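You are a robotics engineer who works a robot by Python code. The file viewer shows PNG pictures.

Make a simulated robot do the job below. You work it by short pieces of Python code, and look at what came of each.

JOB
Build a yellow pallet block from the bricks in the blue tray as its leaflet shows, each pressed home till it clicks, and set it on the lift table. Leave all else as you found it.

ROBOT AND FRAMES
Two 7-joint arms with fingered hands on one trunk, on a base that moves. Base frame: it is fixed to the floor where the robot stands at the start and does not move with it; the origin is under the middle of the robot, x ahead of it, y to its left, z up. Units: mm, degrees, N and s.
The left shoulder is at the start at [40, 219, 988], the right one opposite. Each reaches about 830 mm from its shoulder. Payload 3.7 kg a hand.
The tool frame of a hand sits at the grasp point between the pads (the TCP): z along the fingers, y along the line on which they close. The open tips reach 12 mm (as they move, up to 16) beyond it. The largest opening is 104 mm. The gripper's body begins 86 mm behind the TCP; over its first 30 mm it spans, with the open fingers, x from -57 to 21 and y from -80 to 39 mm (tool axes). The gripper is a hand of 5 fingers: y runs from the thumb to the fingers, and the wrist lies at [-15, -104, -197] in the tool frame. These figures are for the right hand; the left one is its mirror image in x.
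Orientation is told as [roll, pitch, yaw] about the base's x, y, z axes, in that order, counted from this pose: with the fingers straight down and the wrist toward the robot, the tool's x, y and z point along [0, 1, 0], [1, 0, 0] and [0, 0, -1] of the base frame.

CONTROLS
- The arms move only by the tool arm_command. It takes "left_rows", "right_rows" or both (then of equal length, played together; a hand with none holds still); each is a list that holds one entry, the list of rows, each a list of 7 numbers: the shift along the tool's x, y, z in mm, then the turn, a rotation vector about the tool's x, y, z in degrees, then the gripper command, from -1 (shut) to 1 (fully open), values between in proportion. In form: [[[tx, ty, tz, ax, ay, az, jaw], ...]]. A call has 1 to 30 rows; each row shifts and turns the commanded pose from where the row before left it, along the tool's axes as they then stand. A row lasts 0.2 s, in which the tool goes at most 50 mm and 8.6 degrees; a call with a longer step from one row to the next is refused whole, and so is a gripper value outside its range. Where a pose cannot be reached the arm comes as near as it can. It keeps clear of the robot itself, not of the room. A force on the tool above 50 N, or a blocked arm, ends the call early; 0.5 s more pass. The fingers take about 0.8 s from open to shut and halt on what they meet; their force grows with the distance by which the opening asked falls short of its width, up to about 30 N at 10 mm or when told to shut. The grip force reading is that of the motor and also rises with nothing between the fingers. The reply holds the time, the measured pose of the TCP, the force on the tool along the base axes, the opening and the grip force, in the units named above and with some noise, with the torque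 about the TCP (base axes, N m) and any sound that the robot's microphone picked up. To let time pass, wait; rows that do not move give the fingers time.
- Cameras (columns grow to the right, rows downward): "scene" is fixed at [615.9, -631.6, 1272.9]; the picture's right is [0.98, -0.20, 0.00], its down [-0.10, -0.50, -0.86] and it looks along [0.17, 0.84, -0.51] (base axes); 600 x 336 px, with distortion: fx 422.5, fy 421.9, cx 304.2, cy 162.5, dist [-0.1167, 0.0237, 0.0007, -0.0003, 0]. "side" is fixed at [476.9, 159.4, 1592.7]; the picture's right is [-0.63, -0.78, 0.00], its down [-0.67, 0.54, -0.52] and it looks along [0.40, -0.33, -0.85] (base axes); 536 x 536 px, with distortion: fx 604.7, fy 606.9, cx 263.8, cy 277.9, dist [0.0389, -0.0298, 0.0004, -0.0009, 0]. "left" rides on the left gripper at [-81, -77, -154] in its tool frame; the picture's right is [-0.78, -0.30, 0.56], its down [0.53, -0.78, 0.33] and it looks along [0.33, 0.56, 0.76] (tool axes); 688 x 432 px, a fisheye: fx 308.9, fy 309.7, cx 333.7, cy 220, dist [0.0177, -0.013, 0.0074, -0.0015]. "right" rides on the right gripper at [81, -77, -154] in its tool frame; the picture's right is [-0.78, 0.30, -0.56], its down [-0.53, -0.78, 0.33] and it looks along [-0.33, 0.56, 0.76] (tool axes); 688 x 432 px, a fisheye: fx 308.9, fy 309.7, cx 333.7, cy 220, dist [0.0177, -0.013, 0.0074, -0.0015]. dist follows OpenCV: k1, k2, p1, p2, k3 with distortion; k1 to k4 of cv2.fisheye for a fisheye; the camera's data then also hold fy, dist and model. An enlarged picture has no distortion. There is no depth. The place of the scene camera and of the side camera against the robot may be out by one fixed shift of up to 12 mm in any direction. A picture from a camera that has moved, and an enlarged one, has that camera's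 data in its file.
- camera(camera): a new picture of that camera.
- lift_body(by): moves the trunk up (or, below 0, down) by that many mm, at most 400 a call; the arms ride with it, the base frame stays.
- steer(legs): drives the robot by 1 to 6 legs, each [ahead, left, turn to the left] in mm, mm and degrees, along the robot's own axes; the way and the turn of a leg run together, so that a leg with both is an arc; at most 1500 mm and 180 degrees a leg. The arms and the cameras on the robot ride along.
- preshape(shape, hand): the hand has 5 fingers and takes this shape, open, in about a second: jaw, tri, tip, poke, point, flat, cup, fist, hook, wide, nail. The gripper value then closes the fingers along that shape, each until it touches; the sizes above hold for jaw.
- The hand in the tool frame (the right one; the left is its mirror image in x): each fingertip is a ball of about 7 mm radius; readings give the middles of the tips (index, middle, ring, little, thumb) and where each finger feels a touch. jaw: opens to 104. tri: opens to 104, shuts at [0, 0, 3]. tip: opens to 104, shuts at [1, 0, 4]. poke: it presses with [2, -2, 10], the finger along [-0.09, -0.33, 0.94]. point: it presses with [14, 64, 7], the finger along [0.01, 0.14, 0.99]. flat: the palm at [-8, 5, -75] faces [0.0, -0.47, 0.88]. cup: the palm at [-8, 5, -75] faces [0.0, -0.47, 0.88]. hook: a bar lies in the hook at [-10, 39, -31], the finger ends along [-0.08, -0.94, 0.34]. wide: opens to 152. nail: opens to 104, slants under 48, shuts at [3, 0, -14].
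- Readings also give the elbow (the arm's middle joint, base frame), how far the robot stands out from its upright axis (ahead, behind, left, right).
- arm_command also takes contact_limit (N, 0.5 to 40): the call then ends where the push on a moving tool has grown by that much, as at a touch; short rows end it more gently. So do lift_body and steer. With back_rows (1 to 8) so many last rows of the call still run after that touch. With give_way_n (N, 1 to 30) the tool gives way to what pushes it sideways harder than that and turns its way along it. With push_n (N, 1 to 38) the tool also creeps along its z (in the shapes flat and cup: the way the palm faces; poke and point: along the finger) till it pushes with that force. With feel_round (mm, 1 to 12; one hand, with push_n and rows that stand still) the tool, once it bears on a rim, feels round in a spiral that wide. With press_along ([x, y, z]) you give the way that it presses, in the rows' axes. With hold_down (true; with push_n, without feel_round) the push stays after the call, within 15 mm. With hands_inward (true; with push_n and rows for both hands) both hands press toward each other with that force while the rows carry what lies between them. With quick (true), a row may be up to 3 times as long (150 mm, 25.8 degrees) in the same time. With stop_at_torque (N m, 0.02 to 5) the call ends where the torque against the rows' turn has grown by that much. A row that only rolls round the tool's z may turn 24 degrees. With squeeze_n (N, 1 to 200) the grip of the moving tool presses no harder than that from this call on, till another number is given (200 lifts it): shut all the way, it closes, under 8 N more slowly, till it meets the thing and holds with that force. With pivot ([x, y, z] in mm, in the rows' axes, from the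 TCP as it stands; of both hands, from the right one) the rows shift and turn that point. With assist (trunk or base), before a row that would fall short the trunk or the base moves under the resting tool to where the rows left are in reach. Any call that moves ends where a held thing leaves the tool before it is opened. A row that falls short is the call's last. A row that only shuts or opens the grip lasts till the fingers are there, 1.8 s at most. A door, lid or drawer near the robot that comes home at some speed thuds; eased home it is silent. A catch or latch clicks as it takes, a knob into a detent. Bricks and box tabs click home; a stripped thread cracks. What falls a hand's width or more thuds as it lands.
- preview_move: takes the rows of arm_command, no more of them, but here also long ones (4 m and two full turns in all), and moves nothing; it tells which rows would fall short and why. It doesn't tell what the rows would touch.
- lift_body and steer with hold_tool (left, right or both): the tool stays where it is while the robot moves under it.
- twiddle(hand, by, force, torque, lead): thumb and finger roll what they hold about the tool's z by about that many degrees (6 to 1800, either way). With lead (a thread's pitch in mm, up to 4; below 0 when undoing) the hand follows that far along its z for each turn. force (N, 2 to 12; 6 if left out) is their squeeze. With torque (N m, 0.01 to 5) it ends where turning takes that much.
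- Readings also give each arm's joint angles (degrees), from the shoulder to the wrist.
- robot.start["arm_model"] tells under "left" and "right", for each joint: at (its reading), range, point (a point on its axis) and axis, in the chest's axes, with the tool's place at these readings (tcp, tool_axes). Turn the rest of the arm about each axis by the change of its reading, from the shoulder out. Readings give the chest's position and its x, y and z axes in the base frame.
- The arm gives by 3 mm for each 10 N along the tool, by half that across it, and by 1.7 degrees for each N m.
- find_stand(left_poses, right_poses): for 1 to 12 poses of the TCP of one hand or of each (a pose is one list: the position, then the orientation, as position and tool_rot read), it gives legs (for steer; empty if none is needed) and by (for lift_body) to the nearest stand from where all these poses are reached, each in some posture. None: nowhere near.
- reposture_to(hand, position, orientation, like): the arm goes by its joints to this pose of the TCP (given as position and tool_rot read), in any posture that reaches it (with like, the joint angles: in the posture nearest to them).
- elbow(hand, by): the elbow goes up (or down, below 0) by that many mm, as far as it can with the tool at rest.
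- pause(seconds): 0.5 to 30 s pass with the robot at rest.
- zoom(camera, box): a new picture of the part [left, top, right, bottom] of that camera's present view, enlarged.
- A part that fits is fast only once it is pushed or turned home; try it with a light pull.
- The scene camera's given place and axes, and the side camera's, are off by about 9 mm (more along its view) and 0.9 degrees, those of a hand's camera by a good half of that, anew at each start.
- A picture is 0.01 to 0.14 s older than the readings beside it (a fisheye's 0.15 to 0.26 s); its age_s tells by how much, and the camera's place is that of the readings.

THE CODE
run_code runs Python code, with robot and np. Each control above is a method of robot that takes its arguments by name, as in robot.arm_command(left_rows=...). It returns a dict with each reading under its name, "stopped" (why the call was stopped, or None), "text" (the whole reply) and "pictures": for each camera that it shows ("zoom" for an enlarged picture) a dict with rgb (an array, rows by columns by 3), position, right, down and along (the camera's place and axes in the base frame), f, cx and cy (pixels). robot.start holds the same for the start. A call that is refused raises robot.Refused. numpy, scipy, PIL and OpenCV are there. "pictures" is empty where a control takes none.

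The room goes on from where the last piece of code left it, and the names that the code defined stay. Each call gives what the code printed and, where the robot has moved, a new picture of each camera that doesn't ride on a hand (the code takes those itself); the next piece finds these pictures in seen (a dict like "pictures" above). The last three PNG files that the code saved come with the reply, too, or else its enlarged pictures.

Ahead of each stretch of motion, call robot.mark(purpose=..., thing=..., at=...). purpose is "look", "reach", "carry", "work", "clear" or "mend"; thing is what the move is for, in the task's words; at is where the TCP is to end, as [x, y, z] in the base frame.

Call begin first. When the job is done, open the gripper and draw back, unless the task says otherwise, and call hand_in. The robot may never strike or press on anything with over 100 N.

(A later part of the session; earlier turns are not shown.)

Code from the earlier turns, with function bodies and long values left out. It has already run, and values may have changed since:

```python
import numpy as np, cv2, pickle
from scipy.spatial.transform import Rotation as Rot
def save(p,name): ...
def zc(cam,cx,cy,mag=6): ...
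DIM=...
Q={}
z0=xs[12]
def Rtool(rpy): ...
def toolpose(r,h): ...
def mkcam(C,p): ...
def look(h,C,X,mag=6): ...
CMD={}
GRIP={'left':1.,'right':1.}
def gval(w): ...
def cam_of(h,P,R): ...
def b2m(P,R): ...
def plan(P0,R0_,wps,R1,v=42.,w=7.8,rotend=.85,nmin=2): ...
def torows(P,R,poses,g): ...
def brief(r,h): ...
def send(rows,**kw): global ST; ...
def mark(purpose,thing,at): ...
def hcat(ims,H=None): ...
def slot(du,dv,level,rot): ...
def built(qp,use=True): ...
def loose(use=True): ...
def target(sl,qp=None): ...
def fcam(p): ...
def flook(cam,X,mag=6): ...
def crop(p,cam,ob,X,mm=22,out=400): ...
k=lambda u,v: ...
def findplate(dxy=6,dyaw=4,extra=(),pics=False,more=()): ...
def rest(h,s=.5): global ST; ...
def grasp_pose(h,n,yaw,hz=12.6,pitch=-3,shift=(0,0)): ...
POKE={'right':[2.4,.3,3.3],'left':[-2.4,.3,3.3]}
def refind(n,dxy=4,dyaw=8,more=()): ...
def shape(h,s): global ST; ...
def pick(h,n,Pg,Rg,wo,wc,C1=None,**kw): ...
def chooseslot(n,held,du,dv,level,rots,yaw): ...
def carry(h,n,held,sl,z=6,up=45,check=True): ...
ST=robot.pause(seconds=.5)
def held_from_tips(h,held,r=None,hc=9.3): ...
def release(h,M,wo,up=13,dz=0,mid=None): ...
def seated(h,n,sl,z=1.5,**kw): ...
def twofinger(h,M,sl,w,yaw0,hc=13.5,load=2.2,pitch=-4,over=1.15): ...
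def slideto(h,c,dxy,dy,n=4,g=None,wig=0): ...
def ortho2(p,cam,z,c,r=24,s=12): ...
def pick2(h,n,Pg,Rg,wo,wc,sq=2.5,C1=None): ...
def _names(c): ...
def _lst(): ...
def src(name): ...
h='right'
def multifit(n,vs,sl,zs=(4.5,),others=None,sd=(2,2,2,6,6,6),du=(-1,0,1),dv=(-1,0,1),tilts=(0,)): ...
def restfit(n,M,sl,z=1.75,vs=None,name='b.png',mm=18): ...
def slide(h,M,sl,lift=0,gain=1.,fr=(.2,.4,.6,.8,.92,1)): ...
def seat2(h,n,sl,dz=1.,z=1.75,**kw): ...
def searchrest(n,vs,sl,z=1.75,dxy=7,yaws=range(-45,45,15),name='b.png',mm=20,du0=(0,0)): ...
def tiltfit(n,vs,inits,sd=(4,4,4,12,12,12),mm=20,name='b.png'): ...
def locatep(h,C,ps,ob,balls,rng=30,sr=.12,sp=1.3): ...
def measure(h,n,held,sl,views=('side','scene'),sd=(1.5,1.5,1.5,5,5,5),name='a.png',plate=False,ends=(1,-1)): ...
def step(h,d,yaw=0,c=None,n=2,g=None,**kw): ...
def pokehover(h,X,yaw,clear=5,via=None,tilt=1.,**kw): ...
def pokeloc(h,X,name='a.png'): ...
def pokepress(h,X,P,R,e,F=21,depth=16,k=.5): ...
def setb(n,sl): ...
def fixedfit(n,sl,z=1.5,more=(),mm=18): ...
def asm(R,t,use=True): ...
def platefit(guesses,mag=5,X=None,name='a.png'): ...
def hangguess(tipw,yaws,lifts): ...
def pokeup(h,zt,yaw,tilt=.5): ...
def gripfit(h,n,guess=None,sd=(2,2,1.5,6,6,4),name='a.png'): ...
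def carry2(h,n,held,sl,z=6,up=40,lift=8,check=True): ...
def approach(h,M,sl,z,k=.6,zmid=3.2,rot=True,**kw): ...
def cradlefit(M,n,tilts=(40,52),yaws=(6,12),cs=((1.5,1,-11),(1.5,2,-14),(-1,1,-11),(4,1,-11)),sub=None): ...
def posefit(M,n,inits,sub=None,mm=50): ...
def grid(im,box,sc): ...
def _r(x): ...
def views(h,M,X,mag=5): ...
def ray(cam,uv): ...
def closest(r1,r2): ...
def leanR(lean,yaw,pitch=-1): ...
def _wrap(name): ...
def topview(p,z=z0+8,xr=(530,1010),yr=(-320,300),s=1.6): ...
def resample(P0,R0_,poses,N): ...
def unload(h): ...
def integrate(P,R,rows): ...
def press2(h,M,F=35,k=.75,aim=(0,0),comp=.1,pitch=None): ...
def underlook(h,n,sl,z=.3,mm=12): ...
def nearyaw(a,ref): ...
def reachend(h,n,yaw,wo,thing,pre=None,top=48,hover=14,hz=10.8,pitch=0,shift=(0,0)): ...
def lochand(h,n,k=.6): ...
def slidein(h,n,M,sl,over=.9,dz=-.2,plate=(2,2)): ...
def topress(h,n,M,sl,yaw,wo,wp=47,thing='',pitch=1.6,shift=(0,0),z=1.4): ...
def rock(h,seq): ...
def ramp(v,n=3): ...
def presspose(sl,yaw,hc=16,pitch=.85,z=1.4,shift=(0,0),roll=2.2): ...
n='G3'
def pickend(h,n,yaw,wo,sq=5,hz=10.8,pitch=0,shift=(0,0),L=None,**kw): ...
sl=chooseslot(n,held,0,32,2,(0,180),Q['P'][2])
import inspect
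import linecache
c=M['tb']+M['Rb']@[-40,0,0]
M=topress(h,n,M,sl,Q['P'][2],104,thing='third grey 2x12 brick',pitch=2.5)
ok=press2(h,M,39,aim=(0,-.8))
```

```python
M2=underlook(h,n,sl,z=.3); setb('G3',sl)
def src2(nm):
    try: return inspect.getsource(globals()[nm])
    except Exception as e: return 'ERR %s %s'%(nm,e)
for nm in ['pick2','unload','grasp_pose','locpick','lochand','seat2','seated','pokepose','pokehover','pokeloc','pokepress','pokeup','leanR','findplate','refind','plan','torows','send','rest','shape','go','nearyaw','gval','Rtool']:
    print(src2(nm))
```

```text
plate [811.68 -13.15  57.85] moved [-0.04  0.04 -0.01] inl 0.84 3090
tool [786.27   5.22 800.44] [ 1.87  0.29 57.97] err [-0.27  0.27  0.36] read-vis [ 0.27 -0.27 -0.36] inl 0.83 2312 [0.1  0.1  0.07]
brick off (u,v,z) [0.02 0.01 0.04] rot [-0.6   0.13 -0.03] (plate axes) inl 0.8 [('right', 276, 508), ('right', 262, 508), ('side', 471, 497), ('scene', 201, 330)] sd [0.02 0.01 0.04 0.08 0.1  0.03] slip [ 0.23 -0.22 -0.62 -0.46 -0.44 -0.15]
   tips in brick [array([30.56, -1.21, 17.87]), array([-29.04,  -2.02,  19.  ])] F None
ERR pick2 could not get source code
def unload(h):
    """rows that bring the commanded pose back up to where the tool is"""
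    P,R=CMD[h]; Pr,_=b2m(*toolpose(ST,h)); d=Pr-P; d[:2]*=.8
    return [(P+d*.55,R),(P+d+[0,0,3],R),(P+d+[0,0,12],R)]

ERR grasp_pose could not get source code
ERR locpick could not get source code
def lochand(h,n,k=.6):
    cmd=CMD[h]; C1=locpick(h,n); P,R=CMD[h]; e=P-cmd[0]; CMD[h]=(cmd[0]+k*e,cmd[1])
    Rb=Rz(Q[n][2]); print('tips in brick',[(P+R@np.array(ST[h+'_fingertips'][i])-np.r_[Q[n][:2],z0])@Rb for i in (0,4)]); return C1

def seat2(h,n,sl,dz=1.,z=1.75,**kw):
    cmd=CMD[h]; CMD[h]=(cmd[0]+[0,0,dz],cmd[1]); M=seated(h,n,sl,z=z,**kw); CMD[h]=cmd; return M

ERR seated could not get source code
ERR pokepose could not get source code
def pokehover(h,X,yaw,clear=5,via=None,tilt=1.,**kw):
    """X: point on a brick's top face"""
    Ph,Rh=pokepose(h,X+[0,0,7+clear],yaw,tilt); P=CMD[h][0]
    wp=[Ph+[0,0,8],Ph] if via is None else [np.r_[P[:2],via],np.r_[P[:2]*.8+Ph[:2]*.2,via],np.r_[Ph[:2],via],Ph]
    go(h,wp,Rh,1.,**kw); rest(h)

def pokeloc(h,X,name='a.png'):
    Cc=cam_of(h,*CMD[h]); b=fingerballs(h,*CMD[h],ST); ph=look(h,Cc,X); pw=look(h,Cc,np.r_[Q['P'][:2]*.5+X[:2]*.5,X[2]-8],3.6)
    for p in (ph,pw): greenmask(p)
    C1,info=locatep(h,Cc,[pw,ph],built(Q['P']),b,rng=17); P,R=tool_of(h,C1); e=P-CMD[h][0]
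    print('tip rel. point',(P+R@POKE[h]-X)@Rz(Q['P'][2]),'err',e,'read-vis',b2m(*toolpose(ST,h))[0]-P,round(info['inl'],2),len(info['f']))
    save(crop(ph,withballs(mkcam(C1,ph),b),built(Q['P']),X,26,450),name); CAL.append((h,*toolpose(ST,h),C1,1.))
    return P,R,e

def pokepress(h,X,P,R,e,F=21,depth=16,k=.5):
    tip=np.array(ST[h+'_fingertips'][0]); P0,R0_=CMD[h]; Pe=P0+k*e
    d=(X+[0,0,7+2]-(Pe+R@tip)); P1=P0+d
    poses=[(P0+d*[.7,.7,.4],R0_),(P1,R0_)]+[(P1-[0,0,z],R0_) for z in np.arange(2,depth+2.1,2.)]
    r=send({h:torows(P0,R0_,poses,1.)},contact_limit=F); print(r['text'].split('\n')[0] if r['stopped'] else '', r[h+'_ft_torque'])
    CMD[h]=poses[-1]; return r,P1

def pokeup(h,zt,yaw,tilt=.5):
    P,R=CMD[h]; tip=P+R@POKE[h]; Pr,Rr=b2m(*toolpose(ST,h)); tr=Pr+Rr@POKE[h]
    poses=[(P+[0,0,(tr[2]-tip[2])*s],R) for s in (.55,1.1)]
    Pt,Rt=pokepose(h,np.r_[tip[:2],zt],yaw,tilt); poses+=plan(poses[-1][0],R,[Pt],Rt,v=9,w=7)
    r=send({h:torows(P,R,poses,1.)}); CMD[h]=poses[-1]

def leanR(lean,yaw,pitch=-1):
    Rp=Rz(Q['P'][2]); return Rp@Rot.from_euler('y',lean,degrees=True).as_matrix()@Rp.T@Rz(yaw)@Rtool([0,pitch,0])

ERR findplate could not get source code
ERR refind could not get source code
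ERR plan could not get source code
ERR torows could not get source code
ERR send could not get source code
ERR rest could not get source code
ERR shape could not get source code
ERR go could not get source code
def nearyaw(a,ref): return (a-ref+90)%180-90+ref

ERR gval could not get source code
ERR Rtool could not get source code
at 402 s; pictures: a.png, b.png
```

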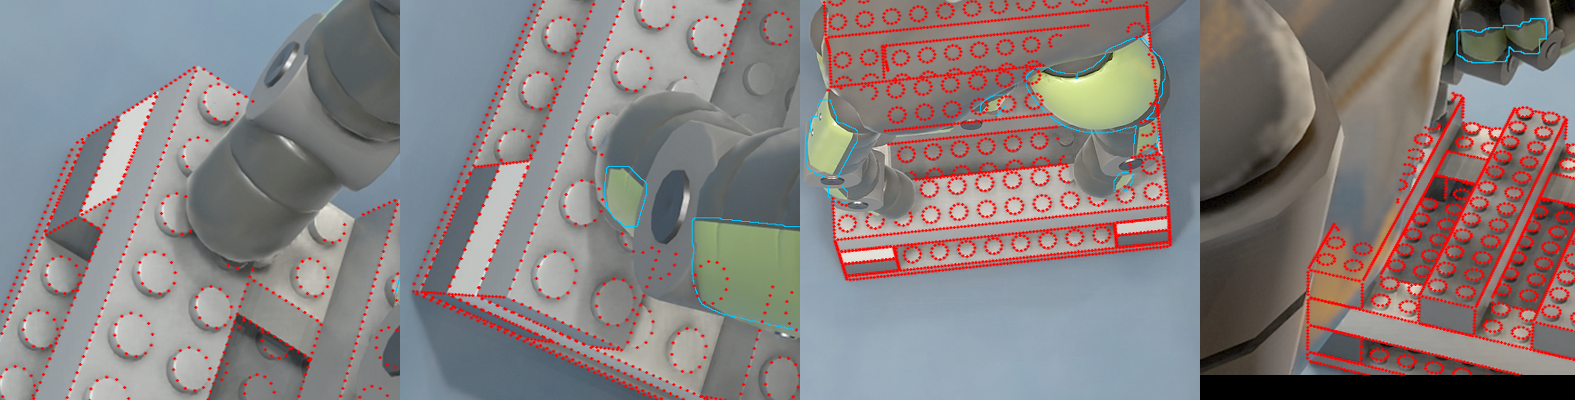

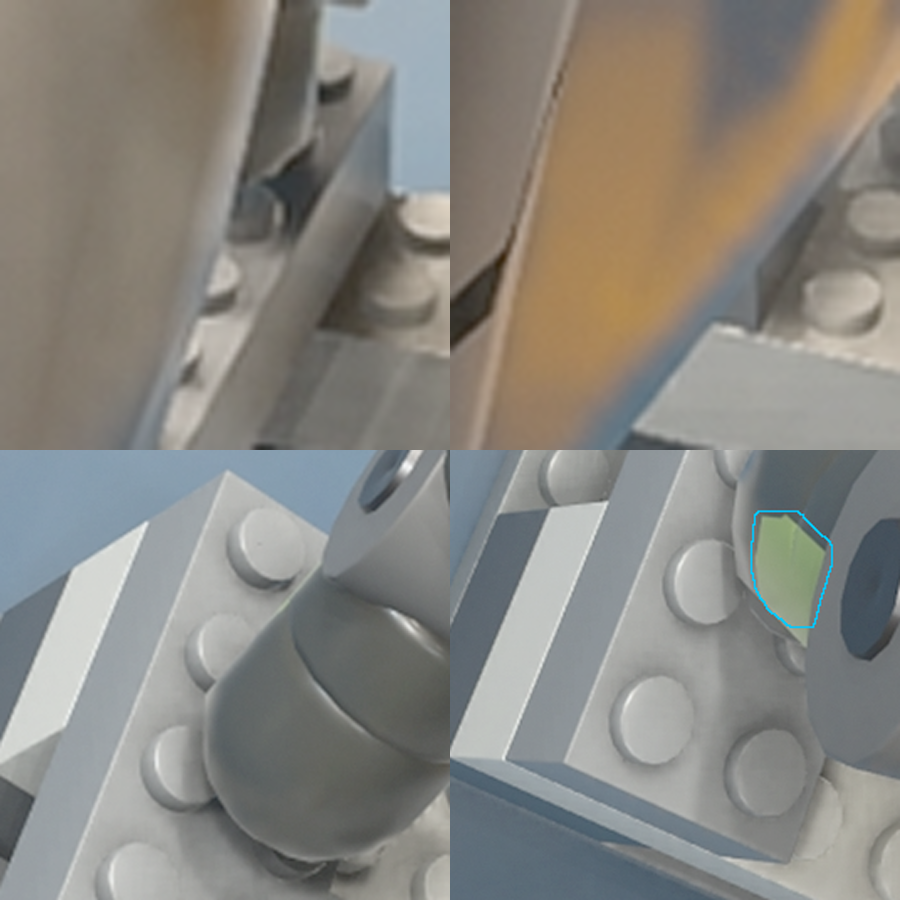

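```python
import re
def src3(name):
    out=None
    for i in range(0,1200):
        key='code%d'%i
        if key not in linecache.cache: continue
        L=linecache.getlines(key)
        for j,l in enumerate(L):
            if re.match(r"(.*''')?def %s\("%name,l):
                e=j+1
                while e<len(L) and (L[e].startswith((' ','\t')) or L[e].strip()==''): e+=1
                out=(key,''.join(L[j:e]).rstrip())
    return out
src=src3
for nm in ['pick2','grasp_pose','locpick','seated','pokepose','findplate','refind','plan','torows','send','rest','shape','go','gval','Rtool','mark','zc','look','flook','restfit','searchrest']:
    r=src(nm); print(r[1] if r else nm+' none')
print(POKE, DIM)
```

```text
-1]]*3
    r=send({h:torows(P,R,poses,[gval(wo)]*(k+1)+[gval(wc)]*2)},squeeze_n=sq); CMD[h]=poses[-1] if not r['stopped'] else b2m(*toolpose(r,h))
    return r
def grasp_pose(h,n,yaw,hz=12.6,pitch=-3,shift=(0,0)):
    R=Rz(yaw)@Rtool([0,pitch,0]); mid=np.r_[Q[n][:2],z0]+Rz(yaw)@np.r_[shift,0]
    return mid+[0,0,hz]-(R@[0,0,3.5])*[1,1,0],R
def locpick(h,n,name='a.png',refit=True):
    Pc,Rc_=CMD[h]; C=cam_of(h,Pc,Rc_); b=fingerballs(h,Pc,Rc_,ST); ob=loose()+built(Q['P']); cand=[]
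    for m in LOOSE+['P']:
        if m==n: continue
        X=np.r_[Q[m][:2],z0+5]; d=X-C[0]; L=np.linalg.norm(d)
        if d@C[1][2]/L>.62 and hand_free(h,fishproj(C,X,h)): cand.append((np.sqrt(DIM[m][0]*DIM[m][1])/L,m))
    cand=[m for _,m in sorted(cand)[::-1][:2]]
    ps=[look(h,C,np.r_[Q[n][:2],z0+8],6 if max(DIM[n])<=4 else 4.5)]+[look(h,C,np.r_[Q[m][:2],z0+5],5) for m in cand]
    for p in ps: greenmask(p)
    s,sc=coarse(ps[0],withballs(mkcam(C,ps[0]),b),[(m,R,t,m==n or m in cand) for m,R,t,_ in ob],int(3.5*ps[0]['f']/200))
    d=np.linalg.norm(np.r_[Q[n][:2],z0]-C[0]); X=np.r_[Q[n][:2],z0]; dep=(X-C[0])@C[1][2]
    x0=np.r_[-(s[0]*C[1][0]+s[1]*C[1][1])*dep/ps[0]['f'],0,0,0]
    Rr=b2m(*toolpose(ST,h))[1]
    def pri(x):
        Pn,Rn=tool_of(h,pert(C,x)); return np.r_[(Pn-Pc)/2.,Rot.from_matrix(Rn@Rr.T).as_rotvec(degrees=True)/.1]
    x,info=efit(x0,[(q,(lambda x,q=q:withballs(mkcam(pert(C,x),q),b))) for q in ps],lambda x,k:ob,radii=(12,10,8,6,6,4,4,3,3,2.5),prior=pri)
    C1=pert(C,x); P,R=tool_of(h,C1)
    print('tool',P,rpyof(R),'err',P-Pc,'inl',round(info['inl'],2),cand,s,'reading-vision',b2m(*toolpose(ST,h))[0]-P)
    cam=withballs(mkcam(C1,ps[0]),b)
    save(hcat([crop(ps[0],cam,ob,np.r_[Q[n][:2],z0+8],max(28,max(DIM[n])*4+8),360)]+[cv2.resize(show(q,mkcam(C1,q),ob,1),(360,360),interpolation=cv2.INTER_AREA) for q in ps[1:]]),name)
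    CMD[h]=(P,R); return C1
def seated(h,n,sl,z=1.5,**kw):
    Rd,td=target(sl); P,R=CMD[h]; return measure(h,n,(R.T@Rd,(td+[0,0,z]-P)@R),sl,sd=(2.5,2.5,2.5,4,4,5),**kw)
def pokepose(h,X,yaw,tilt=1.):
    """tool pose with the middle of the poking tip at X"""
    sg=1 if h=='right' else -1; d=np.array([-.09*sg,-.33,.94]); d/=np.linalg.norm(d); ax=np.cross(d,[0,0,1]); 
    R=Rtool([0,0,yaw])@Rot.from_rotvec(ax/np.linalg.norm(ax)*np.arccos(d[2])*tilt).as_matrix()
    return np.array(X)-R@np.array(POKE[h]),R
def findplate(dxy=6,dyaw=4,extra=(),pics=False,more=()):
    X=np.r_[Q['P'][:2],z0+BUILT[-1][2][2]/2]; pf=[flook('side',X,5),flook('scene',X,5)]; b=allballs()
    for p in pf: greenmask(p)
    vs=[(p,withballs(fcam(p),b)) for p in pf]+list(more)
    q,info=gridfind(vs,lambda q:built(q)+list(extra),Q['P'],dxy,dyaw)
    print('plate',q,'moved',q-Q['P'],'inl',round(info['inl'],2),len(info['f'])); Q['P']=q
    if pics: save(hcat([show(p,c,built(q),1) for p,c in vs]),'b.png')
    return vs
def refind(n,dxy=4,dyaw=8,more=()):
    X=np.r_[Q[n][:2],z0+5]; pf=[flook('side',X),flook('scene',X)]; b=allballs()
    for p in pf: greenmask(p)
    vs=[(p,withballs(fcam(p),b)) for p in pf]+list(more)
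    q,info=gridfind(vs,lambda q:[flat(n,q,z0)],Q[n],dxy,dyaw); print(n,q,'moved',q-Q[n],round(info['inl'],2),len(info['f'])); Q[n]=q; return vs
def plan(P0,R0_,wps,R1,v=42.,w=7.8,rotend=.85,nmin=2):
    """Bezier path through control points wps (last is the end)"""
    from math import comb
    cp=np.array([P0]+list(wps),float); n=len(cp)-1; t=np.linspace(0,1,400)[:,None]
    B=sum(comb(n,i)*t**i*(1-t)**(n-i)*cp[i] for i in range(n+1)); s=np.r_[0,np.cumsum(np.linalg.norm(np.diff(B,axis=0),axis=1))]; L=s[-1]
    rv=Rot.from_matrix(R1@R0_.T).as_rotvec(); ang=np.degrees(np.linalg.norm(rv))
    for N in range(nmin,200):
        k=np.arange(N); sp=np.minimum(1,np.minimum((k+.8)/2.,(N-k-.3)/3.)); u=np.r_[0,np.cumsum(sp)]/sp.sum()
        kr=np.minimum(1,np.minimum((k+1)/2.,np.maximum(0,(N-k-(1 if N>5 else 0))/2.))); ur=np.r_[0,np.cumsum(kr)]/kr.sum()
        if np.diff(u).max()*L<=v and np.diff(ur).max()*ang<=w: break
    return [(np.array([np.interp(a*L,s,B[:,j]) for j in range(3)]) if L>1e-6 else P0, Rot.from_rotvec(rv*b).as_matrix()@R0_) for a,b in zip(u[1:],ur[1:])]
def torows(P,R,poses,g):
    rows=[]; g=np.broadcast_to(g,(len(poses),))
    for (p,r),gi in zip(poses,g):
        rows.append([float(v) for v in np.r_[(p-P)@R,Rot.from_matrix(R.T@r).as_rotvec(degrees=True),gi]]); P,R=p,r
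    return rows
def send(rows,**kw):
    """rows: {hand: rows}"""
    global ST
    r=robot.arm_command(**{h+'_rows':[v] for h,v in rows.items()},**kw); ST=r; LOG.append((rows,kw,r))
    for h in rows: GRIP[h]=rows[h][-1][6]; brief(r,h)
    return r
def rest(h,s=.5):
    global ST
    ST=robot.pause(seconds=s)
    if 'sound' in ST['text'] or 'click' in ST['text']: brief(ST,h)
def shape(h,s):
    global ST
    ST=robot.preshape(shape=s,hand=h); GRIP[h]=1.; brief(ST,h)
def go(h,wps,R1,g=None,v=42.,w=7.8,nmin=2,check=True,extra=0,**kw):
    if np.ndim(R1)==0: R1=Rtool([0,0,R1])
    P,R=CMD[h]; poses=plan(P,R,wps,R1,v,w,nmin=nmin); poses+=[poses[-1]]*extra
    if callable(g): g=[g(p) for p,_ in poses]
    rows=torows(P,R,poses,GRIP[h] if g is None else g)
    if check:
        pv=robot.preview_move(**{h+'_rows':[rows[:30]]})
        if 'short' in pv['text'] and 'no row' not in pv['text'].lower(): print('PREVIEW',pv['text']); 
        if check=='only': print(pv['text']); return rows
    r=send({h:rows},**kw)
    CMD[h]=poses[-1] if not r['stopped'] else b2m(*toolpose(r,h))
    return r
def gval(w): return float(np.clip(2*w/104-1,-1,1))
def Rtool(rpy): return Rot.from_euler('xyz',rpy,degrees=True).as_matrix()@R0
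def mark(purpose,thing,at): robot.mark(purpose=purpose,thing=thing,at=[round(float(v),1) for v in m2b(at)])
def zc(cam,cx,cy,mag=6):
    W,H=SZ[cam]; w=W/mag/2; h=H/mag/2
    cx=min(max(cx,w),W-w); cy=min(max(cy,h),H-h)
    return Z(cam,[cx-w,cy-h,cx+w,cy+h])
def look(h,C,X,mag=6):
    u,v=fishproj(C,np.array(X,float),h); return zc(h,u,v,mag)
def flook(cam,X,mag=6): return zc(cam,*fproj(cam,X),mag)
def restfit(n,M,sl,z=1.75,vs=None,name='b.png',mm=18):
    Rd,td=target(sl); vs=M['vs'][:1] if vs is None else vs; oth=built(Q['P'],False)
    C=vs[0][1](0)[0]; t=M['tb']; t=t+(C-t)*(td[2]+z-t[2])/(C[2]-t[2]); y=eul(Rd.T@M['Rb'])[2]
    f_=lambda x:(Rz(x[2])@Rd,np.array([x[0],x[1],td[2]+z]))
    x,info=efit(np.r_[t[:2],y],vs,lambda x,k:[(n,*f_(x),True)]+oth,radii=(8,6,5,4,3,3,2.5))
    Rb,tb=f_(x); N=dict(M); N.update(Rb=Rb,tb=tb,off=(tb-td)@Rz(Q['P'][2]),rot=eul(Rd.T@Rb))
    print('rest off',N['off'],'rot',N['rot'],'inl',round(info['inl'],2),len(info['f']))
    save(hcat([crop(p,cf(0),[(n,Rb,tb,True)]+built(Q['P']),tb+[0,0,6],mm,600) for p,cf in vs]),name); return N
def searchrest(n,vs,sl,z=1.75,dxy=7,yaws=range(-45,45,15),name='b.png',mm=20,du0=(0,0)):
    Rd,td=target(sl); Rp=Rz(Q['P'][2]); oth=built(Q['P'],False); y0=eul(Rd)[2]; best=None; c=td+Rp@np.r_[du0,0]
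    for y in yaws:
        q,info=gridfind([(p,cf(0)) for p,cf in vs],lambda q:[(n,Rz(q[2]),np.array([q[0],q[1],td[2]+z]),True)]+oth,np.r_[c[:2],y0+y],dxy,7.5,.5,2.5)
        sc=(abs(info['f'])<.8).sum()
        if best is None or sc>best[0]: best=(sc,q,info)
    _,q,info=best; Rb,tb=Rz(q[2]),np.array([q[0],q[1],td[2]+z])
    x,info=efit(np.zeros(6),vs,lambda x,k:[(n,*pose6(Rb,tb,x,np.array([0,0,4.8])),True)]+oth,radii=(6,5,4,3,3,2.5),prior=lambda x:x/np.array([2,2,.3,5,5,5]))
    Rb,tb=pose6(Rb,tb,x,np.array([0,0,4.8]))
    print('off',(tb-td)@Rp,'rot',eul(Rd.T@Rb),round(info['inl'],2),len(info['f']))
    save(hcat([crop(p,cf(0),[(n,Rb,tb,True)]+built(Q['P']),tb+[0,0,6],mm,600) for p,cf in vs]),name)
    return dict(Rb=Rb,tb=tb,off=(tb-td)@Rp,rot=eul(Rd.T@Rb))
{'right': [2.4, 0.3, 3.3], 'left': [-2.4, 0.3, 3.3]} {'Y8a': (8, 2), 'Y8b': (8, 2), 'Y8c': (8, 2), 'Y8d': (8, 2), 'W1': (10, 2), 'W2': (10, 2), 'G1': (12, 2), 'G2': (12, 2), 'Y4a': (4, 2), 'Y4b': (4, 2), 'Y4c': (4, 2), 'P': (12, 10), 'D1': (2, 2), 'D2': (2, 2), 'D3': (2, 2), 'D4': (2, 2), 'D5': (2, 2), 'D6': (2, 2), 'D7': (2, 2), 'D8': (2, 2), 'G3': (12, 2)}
at 402 s; pictures: none, as the robot has not moved
```

```python
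print(src('pick2')[1])
ps=[zc('scene',395,165,6),zc('scene',445,185,6),zc('scene',495,195,6),zc('scene',460,220,6)]
save(np.vstack([np.hstack([ps[0]['rgb'],ps[1]['rgb']]),np.hstack([ps[2]['rgb'],ps[3]['rgb']])]),'a.png')
ps=[zc('side',35,315,6),zc('side',85,265,6),zc('side',135,215,6),zc('side',175,180,6),zc('side',90,325,6),zc('side',175,235,6)]
save(np.vstack([np.hstack([p['rgb'] for p in ps[:3]]),np.hstack([p['rgb'] for p in ps[3:]])]),'b.png')
```

```text
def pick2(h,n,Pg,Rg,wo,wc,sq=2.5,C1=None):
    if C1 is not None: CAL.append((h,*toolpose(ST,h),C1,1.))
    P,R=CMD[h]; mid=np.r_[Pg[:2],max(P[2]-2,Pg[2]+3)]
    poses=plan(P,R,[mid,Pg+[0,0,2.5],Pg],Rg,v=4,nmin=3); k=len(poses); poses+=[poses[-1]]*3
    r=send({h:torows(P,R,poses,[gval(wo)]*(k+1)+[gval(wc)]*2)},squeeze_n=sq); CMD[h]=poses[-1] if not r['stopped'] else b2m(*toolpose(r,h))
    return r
at 402 s; pictures: a.png, b.png
```

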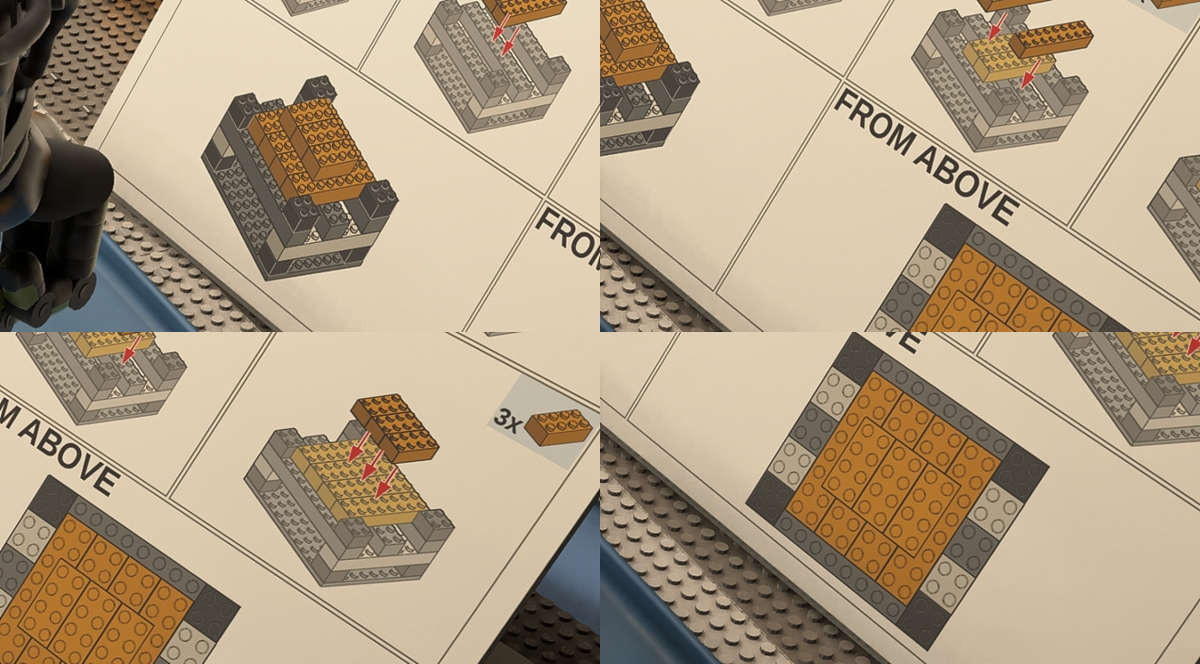

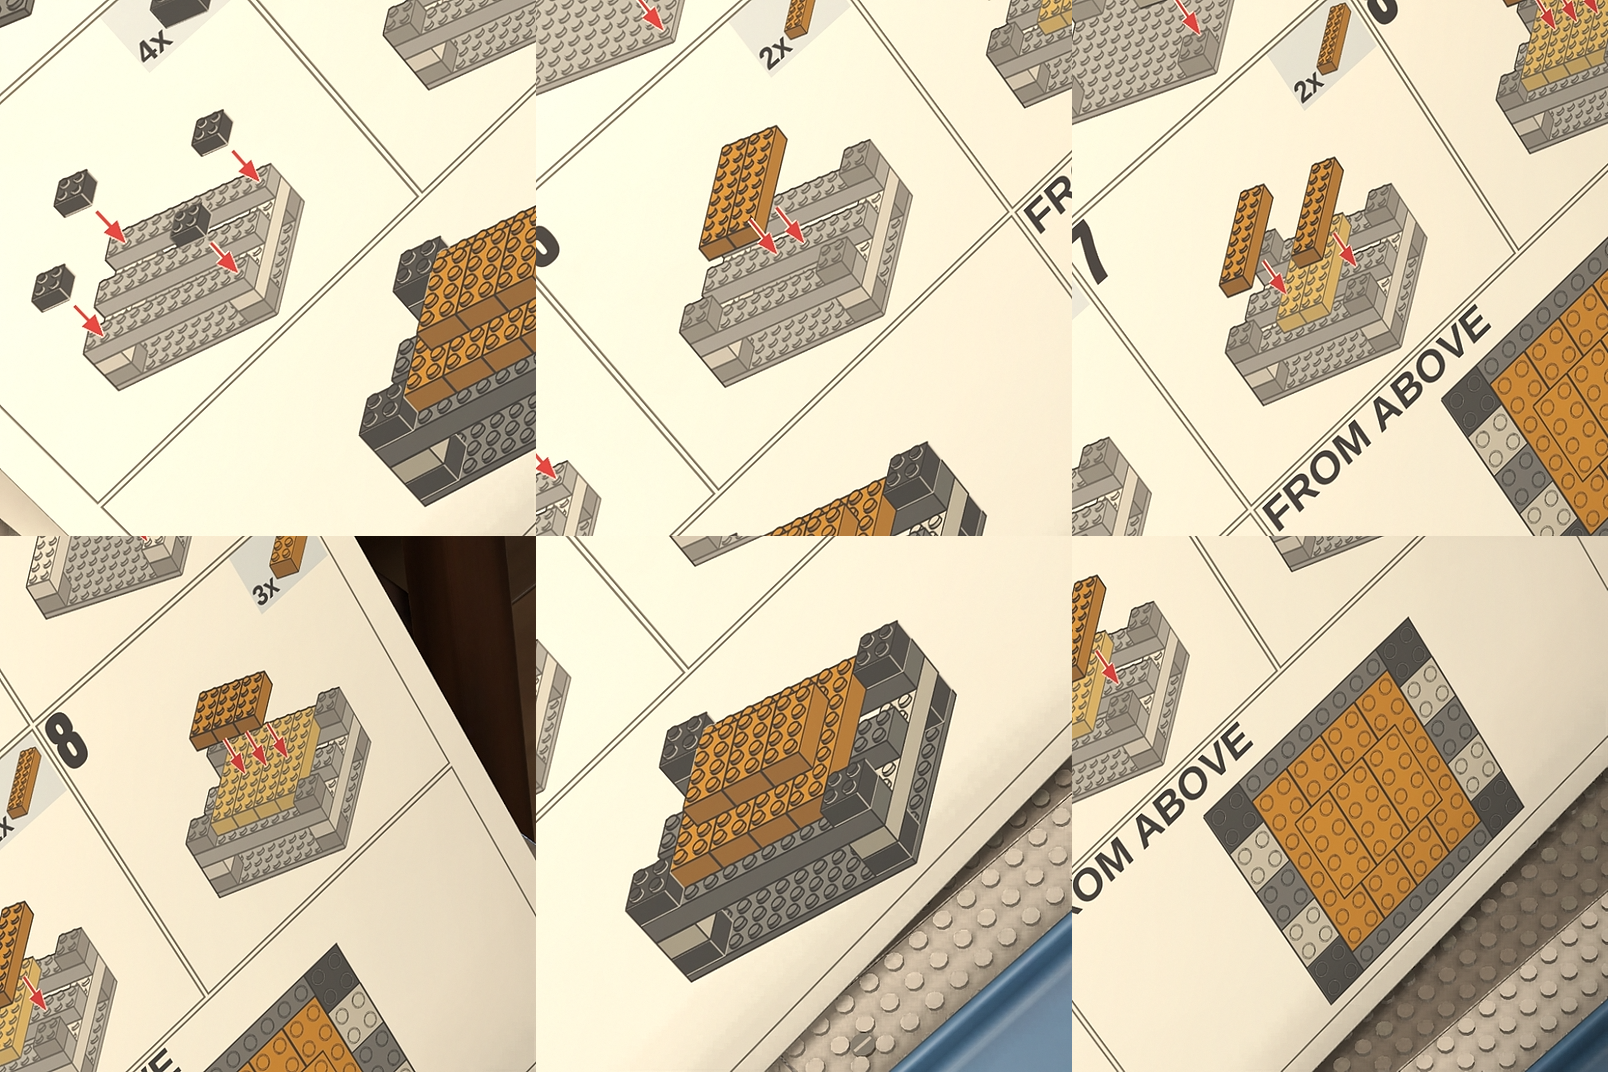

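```python
print(np.array(ST['right_fingertips']), ST['right_joint_angles'] if 'right_joint_angles' in ST else [k for k in ST])
print(ST['text'])
for n_ in ['D4','D7','D8','D5']: refind(n_,3,6)
def pvto(h,Pt,Rt):
    P,R=CMD[h]; P1=P+[0,0,60]
    return robot.preview_move(**{h+'_rows':[torows(P,R,[(P1,R),(Pt+[0,0,40],Rt),(Pt,Rt)],0.)]})['text']
for n_,y in [('D4',35),('D4',-55),('D7',-19),('D8',15.6)]:
    print(n_,y,pvto(h,*grasp_pose(h,n_,y,hz=11.2,pitch=0)))
for du,dv in [(40,32),(40,-32),(-40,32),(-40,-32)]:
    X=target(slot(du,dv,3,0))[1]; print(du,dv,X,pvto(h,X+[0,0,12],Rtool([0,0,-32])))
```

```text
[[ -0.5  28.6   3.7]
 [ -9.7  -4.5 -48.8]
 [-25.3  -7.2 -54.7]
 [-36.   -8.1 -61.1]
 [ -1.1 -31.    2.7]] ['stopped', 'text', 'time_s', 'left_position', 'left_tool_rot', 'left_contact_force', 'left_ft_torque', 'left_gripper_width', 'left_gripper_force', 'left_shape', 'left_fingertips', 'left_joint angles', 'left_elbow', 'right_position', 'right_tool_rot', 'right_contact_force', 'right_ft_torque', 'right_gripper_width', 'right_gripper_force', 'right_shape', 'right_fingertips', 'right_touch', 'right_joint angles', 'right_elbow', "right joints allow a turn about the tool's z of", 'trunk travel left (down, up)', 'robot x, y, heading', 'stands out', 'chest position', 'chest axes', 'heard', 'pictures']
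time_s: 401.9
left_position: [597.1, 336.0, 1093.9]
left_tool_rot: [0.2, -0.1, 0.0]
left_contact_force: [-0.9, -0.4, -0.7]
left_ft_torque: [-0.01, 0.01, -0.01]
left_gripper_width: 103.9
left_gripper_force: 0.0
left_shape: jaw
left_fingertips: [[-5.5, 58.1, 3.6], [11.2, 58.8, 4.8], [28.3, 59.9, 0.3], [42.9, 57.4, -19.1], [0.6, -58.9, 2.0]]
left_joint angles: [90.3, 82.2, -43.9, 126.2, 93.7, -99.0, 39.1]
left_elbow: [332.6, 516.2, 1112.0]
right_position: [775.3, 1.4, 797.5]
right_tool_rot: [1.9, 0.3, 57.8]
right_contact_force: [2.8, -3.4, 38.5]
right_ft_torque: [0.32, -0.08, 0.0]
right_gripper_width: 45.3
right_gripper_force: 0.0
right_shape: tip
right_fingertips: [[-0.5, 28.6, 3.7], [-9.7, -4.5, -48.8], [-25.3, -7.2, -54.7], [-36.0, -8.1, -61.1], [-1.1, -31.0, 2.7]]
right_touch: [[3.1, 31.7, 11.9], -, -, -, [1.7, -35.8, 10.6]]
right_joint angles: [80.3, 30.8, -95.7, 94.5, 73.5, -43.9, 15.4]
right_elbow: [619.7, -358.3, 1049.0]
right joints allow a turn about the tool's z of: [180.0, -100.0]
trunk travel left (down, up): [-330.0, 141.0]
robot x, y, heading: [276.5, -20.2, 4.2]
stands out: [566.0, 384.0, 603.0, 430.0]
chest position: [271.9, -18.5, 1097.4]
chest axes: [[0.9975, 0.0712, 0.0026], [-0.0712, 0.9975, -0.0008], [-0.0026, 0.0006, 1.0]]
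heard: click
D4 [ 882.47   52.25 -144.72] moved [0.26 0.49 0.04] 0.92 266
D7 [ 720.3    89.94 -109.56] moved [-0.06  0.02 -0.11] 0.89 122
D8 [ 711.31  146.49 -164.59] moved [-0.03  0.03 -0.16] 0.75 168
D5 [ 632.35 -245.47 -118.97] moved [0.4  0.4  0.05] 0.79 182
D4 35 every row is in reach
right fingertips at the last pose, as now bent (base frame): [[895.0, 66.0, 763.0], [873.0, 40.0, 815.0], [880.0, 25.0, 822.0], [886.0, 15.0, 828.0], [847.0, 31.0, 764.0]]
D4 -55 every row is in reach
right fingertips at the last pose, as now bent (base frame): [[888.0, 26.0, 763.0], [862.0, 47.0, 815.0], [847.0, 41.0, 822.0], [837.0, 35.0, 828.0], [853.0, 74.0, 764.0]]
D7 -19 every row is in reach
right fingertips at the last pose, as now bent (base frame): [[737.0, 77.0, 763.0], [703.0, 80.0, 815.0], [695.0, 65.0, 822.0], [690.0, 55.0, 828.0], [680.0, 96.0, 764.0]]
D8 15.6 every row is in reach
right fingertips at the last pose, as now bent (base frame): [[728.0, 151.0, 763.0], [699.0, 134.0, 815.0], [700.0, 117.0, 822.0], [702.0, 106.0, 828.0], [671.0, 134.0, 764.0]]
40 32 [805.88  37.74 788.33] every row is in reach
right fingertips at the last pose, as now bent (base frame): [[820.0, 19.0, 796.0], [787.0, 29.0, 848.0], [776.0, 17.0, 855.0], [769.0, 8.0, 861.0], [768.0, 50.0, 797.0]]
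40 -32 [860.06   3.68 788.33] every row is in reach
right fingertips at the last pose, as now bent (base frame): [[874.0, -15.0, 796.0], [841.0, -5.0, 848.0], [830.0, -17.0, 855.0], [823.0, -26.0, 861.0], [822.0, 16.0, 797.0]]
-40 32 [763.3  -29.99 788.33] every row is in reach
right fingertips at the last pose, as now bent (base frame): [[777.0, -48.0, 796.0], [744.0, -39.0, 848.0], [733.0, -51.0, 855.0], [727.0, -59.0, 861.0], [726.0, -18.0, 797.0]]
-40 -32 [817.49 -64.05 788.33] every row is in reach
right fingertips at the last pose, as now bent (base frame): [[831.0, -82.0, 796.0], [798.0, -73.0, 848.0], [787.0, -85.0, 855.0], [781.0, -93.0, 861.0], [780.0, -52.0, 797.0]]
at 402 s; pictures: scene, side, 1420_zoom.png, 1421_zoom.png, 1422_zoom.png
```

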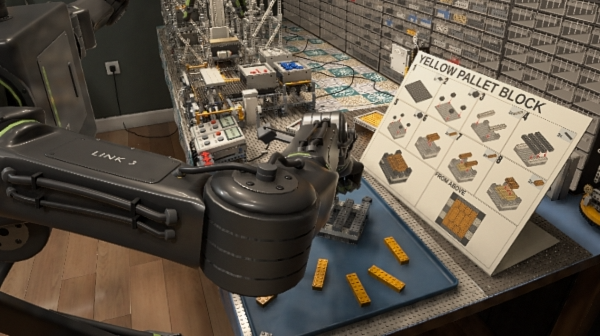

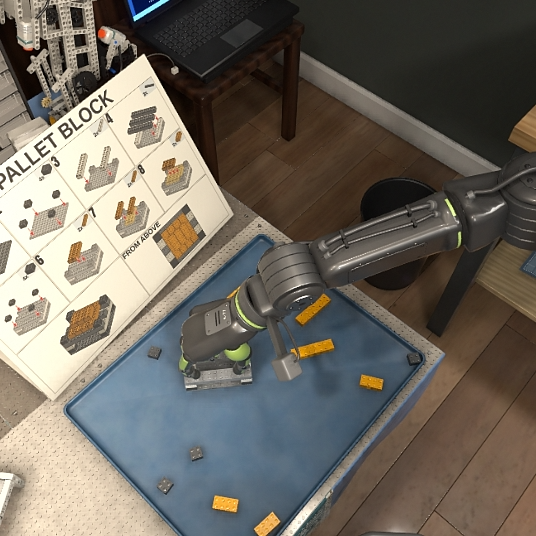

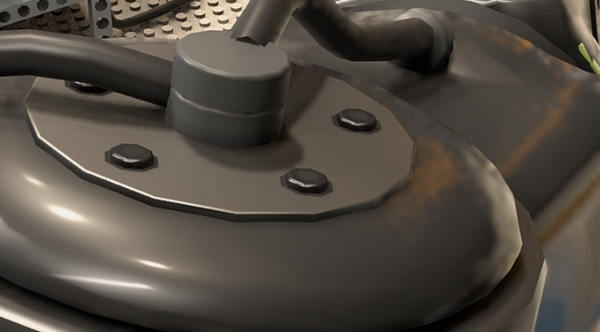

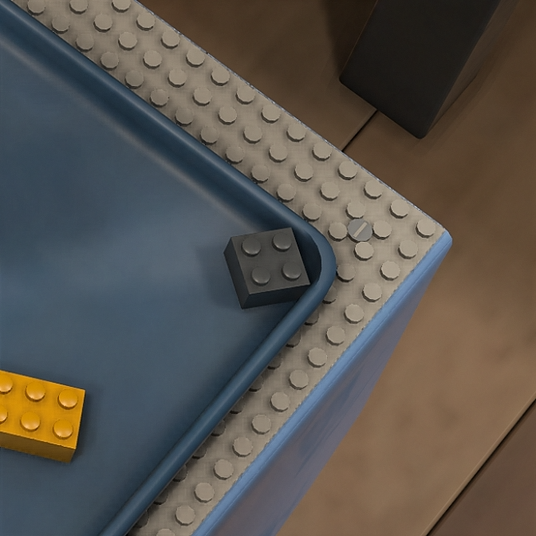

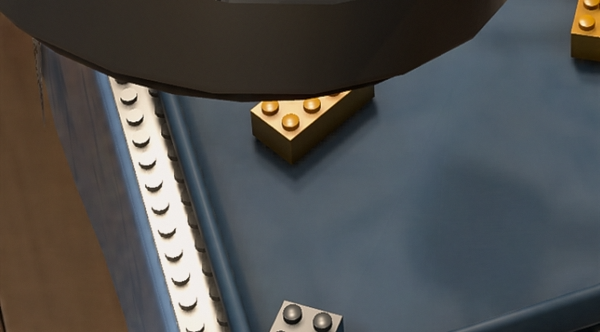

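```python
def boxes(skip=()):
    out=[]
    for m,R,t,_ in built(Q['P'])+loose():
        if m in skip: continue
        H=(3.2 if m=='P' else 9.6)+1.7; out.append((m,R,t+R@[0,0,H/2],np.array([DIM[m][0]*4,DIM[m][1]*4,H/2])))
    return out
def clearance(poses,ws,skip=(),held=None,hn=None,sub=4):
    """least distance of the two fingers (and a held brick) from the bricks along the poses"""
    ws=np.broadcast_to(ws,(len(poses),)); B=boxes(skip); res=[]
    for i in range(len(poses)-1):
        best=(1e9,None)
        for s in np.linspace(0,1,sub+1)[1:]:
            P=poses[i][0]*(1-s)+poses[i+1][0]*s; R=Rot.from_rotvec(Rot.from_matrix(poses[i+1][1]@poses[i][1].T).as_rotvec()*s).as_matrix()@poses[i][1]; w=ws[i]*(1-s)+ws[i+1]*s
            pts=[(np.array([0,sg*(w/2+7+o*max(0,1-w/104)),z]),r) for sg in (1,-1) for o,z,r in ((0,4,7.5),(4,-8,9),(10,-22,11))]
            if held is not None:
                pts+=[(held[1]+held[0]@[a,b_,0],0) for a in np.linspace(-DIM[hn][0]*4,DIM[hn][0]*4,DIM[hn][0]+1) for b_ in (-8,8)]
            X=np.array([P+R@p for p,_ in pts]); rr=np.array([r for _,r in pts])
            for m,Rb,c,hs in B:
                d=np.abs((X-c)@Rb)-hs; dist=(np.linalg.norm(np.maximum(d,0),axis=1)+np.minimum(d.max(1),0)-rr).min()
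                if dist<best[0]: best=(round(float(dist),1),m)
        res.append(best)
    return res
def reach3(h,n,yaw,wo,thing,pre=None,top=62,hover=14,hz=11.2,pitch=0,shift=(0,0),dry=False,lead=.9):
    Pg,Rg=grasp_pose(h,n,yaw,hz=hz,pitch=pitch,shift=shift)
    P,R=CMD[h]; poses=list(pre or []); Ps,Rs=poses[-1] if poses else (P,R); k0=len(poses); zt=max(z0+top,Ps[2]+8)
    poses+=plan(Ps,Rs,[np.r_[Ps[:2],zt+8],np.r_[Pg[:2]*lead+Ps[:2]*(1-lead),zt+12],np.r_[Pg[:2],zt],Pg+[0,0,hover]],Rg)
    w0=(GRIP[h]+1)*52; ws=[w0]*(k0+1)+[wo]*(len(poses)-k0-1)
    print('clear',clearance(poses[k0-1:] if k0 else [(P,R)]+poses,ws[k0-1:] if k0 else [w0]+ws,skip=(n,)))
    rows=torows(P,R,poses,[gval(w) for w in ws])
    pv=robot.preview_move(**{h+'_rows':[rows]})['text']; assert pv.startswith('every'),pv
    if dry: return
    mark('reach',thing,Pg)
    r=send({h:rows},squeeze_n=200); CMD[h]=poses[-1]; rest(h,.6); return Pg,Rg
n='D4'
reach3(h,n,35.3,24,'dark 2x2 corner brick',pre=unload(h),dry=True)
```

```text
clear [(11.5, 'G3'), (20.8, 'G3'), (17.4, 'G1'), (17.3, 'G2'), (14.4, 'G1')]
at 402 s; pictures: scene, side
```

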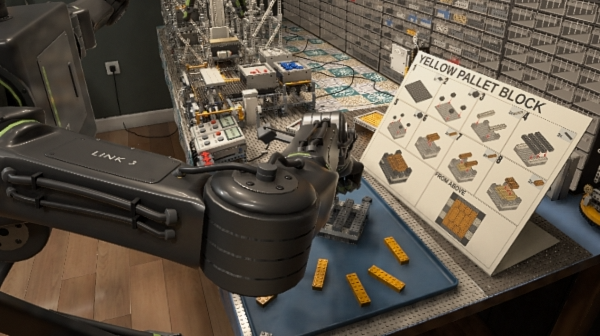

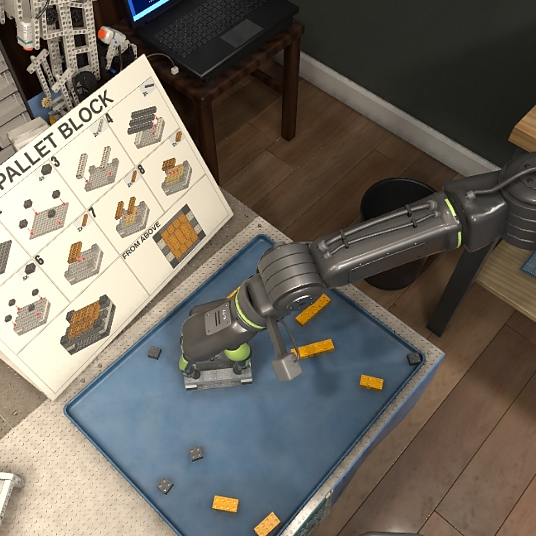

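```python
reach3(h,n,35.3,24,'dark 2x2 corner brick',pre=unload(h))
findplate(10,5,pics=True); refind(n,2,4); C1=lochand(h,n)
```

```text
clear [(11.5, 'G3'), (20.8, 'G3'), (17.4, 'G1'), (17.3, 'G2'), (14.4, 'G1')]
right t 404.0 stop None pos [885.11  50.42 783.11] rot [0.1, -0.1, 35.5] F [0.8, -0.4, 0.3] w 22.7 gf 0.1 tips [1.1, 17.2, 3.3] [0.1, -17.8, 2.1] elb [642.9, -268.0, 1040.7]
    ["right joints allow a turn about the tool's z of: [90.0, -60.0]"]
plate [811.69 -10.42  56.08] moved [ 0.01  2.74 -1.77] inl 0.85 5490
D4 [ 882.48   52.3  -145.14] moved [ 0.01  0.04 -0.42] 0.89 194
tool [884.01  51.79 784.55] [ 0.02 -0.12 35.53] err [ 1.54 -0.46  3.02] inl 0.71 [] [-26   8] reading-vision [ 0.7  -1.17 -1.54]
tips in brick [array([-19.88,   1.06,  23.56]), array([18.72,  1.61, 25.18])]
at 405 s; pictures: scene, side, b.png, a.png
```

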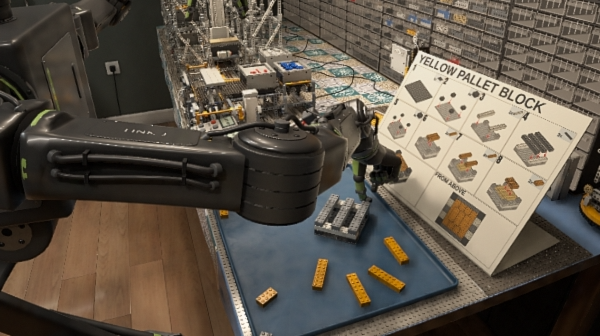

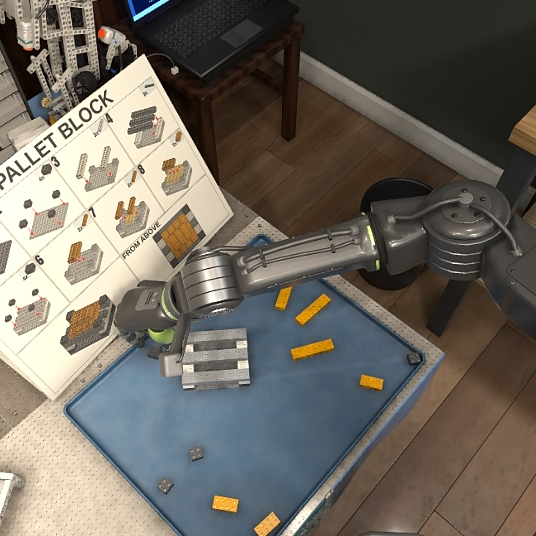

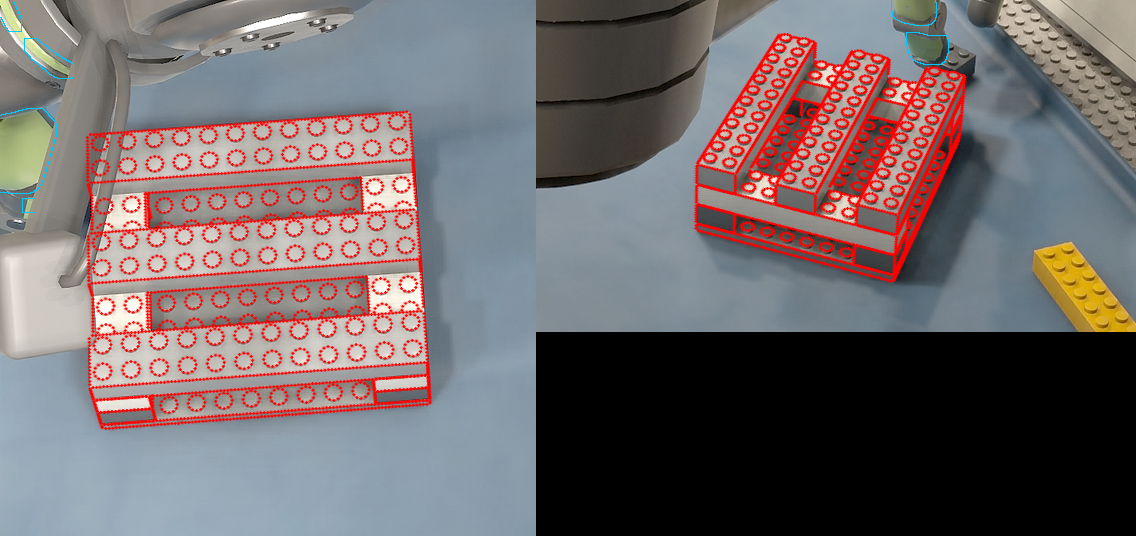

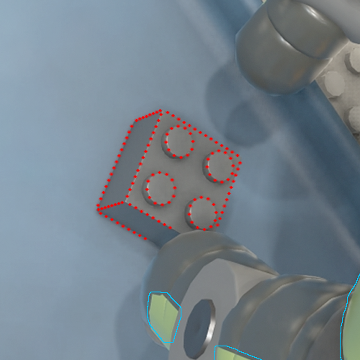

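```python
yw=nearyaw(Q[n][2],35)
Pg,Rg=grasp_pose(h,n,yw,hz=11.4,pitch=0)
r=pick2(h,n,Pg,Rg,24,8,sq=2.5); rest(h); brief(ST,h); print(ST['right_fingertips'])
def checkgrip(h,n):
    Pr,Rr=b2m(*toolpose(ST,h)); C=cam_of(h,Pr,Rr); X=Pr-[0,0,4]
    ps=[look(h,C,X),flook('side',X),flook('scene',X)]
    save(hcat([crop(ps[0],mkcam(C,ps[0]),[],X,22,420)]+[crop(p,fcam(p),[],X,28,420) for p in ps[1:]]),'a.png')
checkgrip(h,n)
```

```text
right t 407.3 stop None pos [882.32  52.91 768.51] rot [0.1, 0.0, 35.0] F [1.3, -0.8, 1.4] w 15.2 gf 3.1 tips [0.9, 12.3, 3.5] [-0.3, -14.9, 2.2] elb [643.7, -267.5, 1034.6]
    ['left_mean force: [-0.04, 0.06, -0.23]', 'right_mean force: [1.12, 0.22, 1.91]', 'right_touch: [[1.5, 11.0, 8.0], -, -, -, [-0.2, -7.7, 3.4]]', "right joints allow a turn about the tool's z of: [90.0, -60.0]"]
right t 407.8 stop None pos [882.22  52.91 768.51] rot [0.1, 0.0, 35.0] F [1.1, -1.0, 1.6] w 15.2 gf 2.8 tips [0.9, 12.3, 3.5] [-0.3, -14.9, 2.2] elb [643.7, -267.5, 1034.6]
    ['left_mean force: [-0.22, 0.17, 0.17]', 'right_mean force: [1.28, -0.09, 1.47]', 'right_touch: [[1.5, 10.9, 7.8], -, -, -, [0.0, -8.3, 3.2]]']
[[0.9, 12.3, 3.5], [-9.4, -2.7, -50.5], [-25.5, -6.7, -59.9], [-36.3, -6.6, -66.5], [-0.3, -14.9, 2.2]]
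at 408 s; pictures: scene, side, a.png
```

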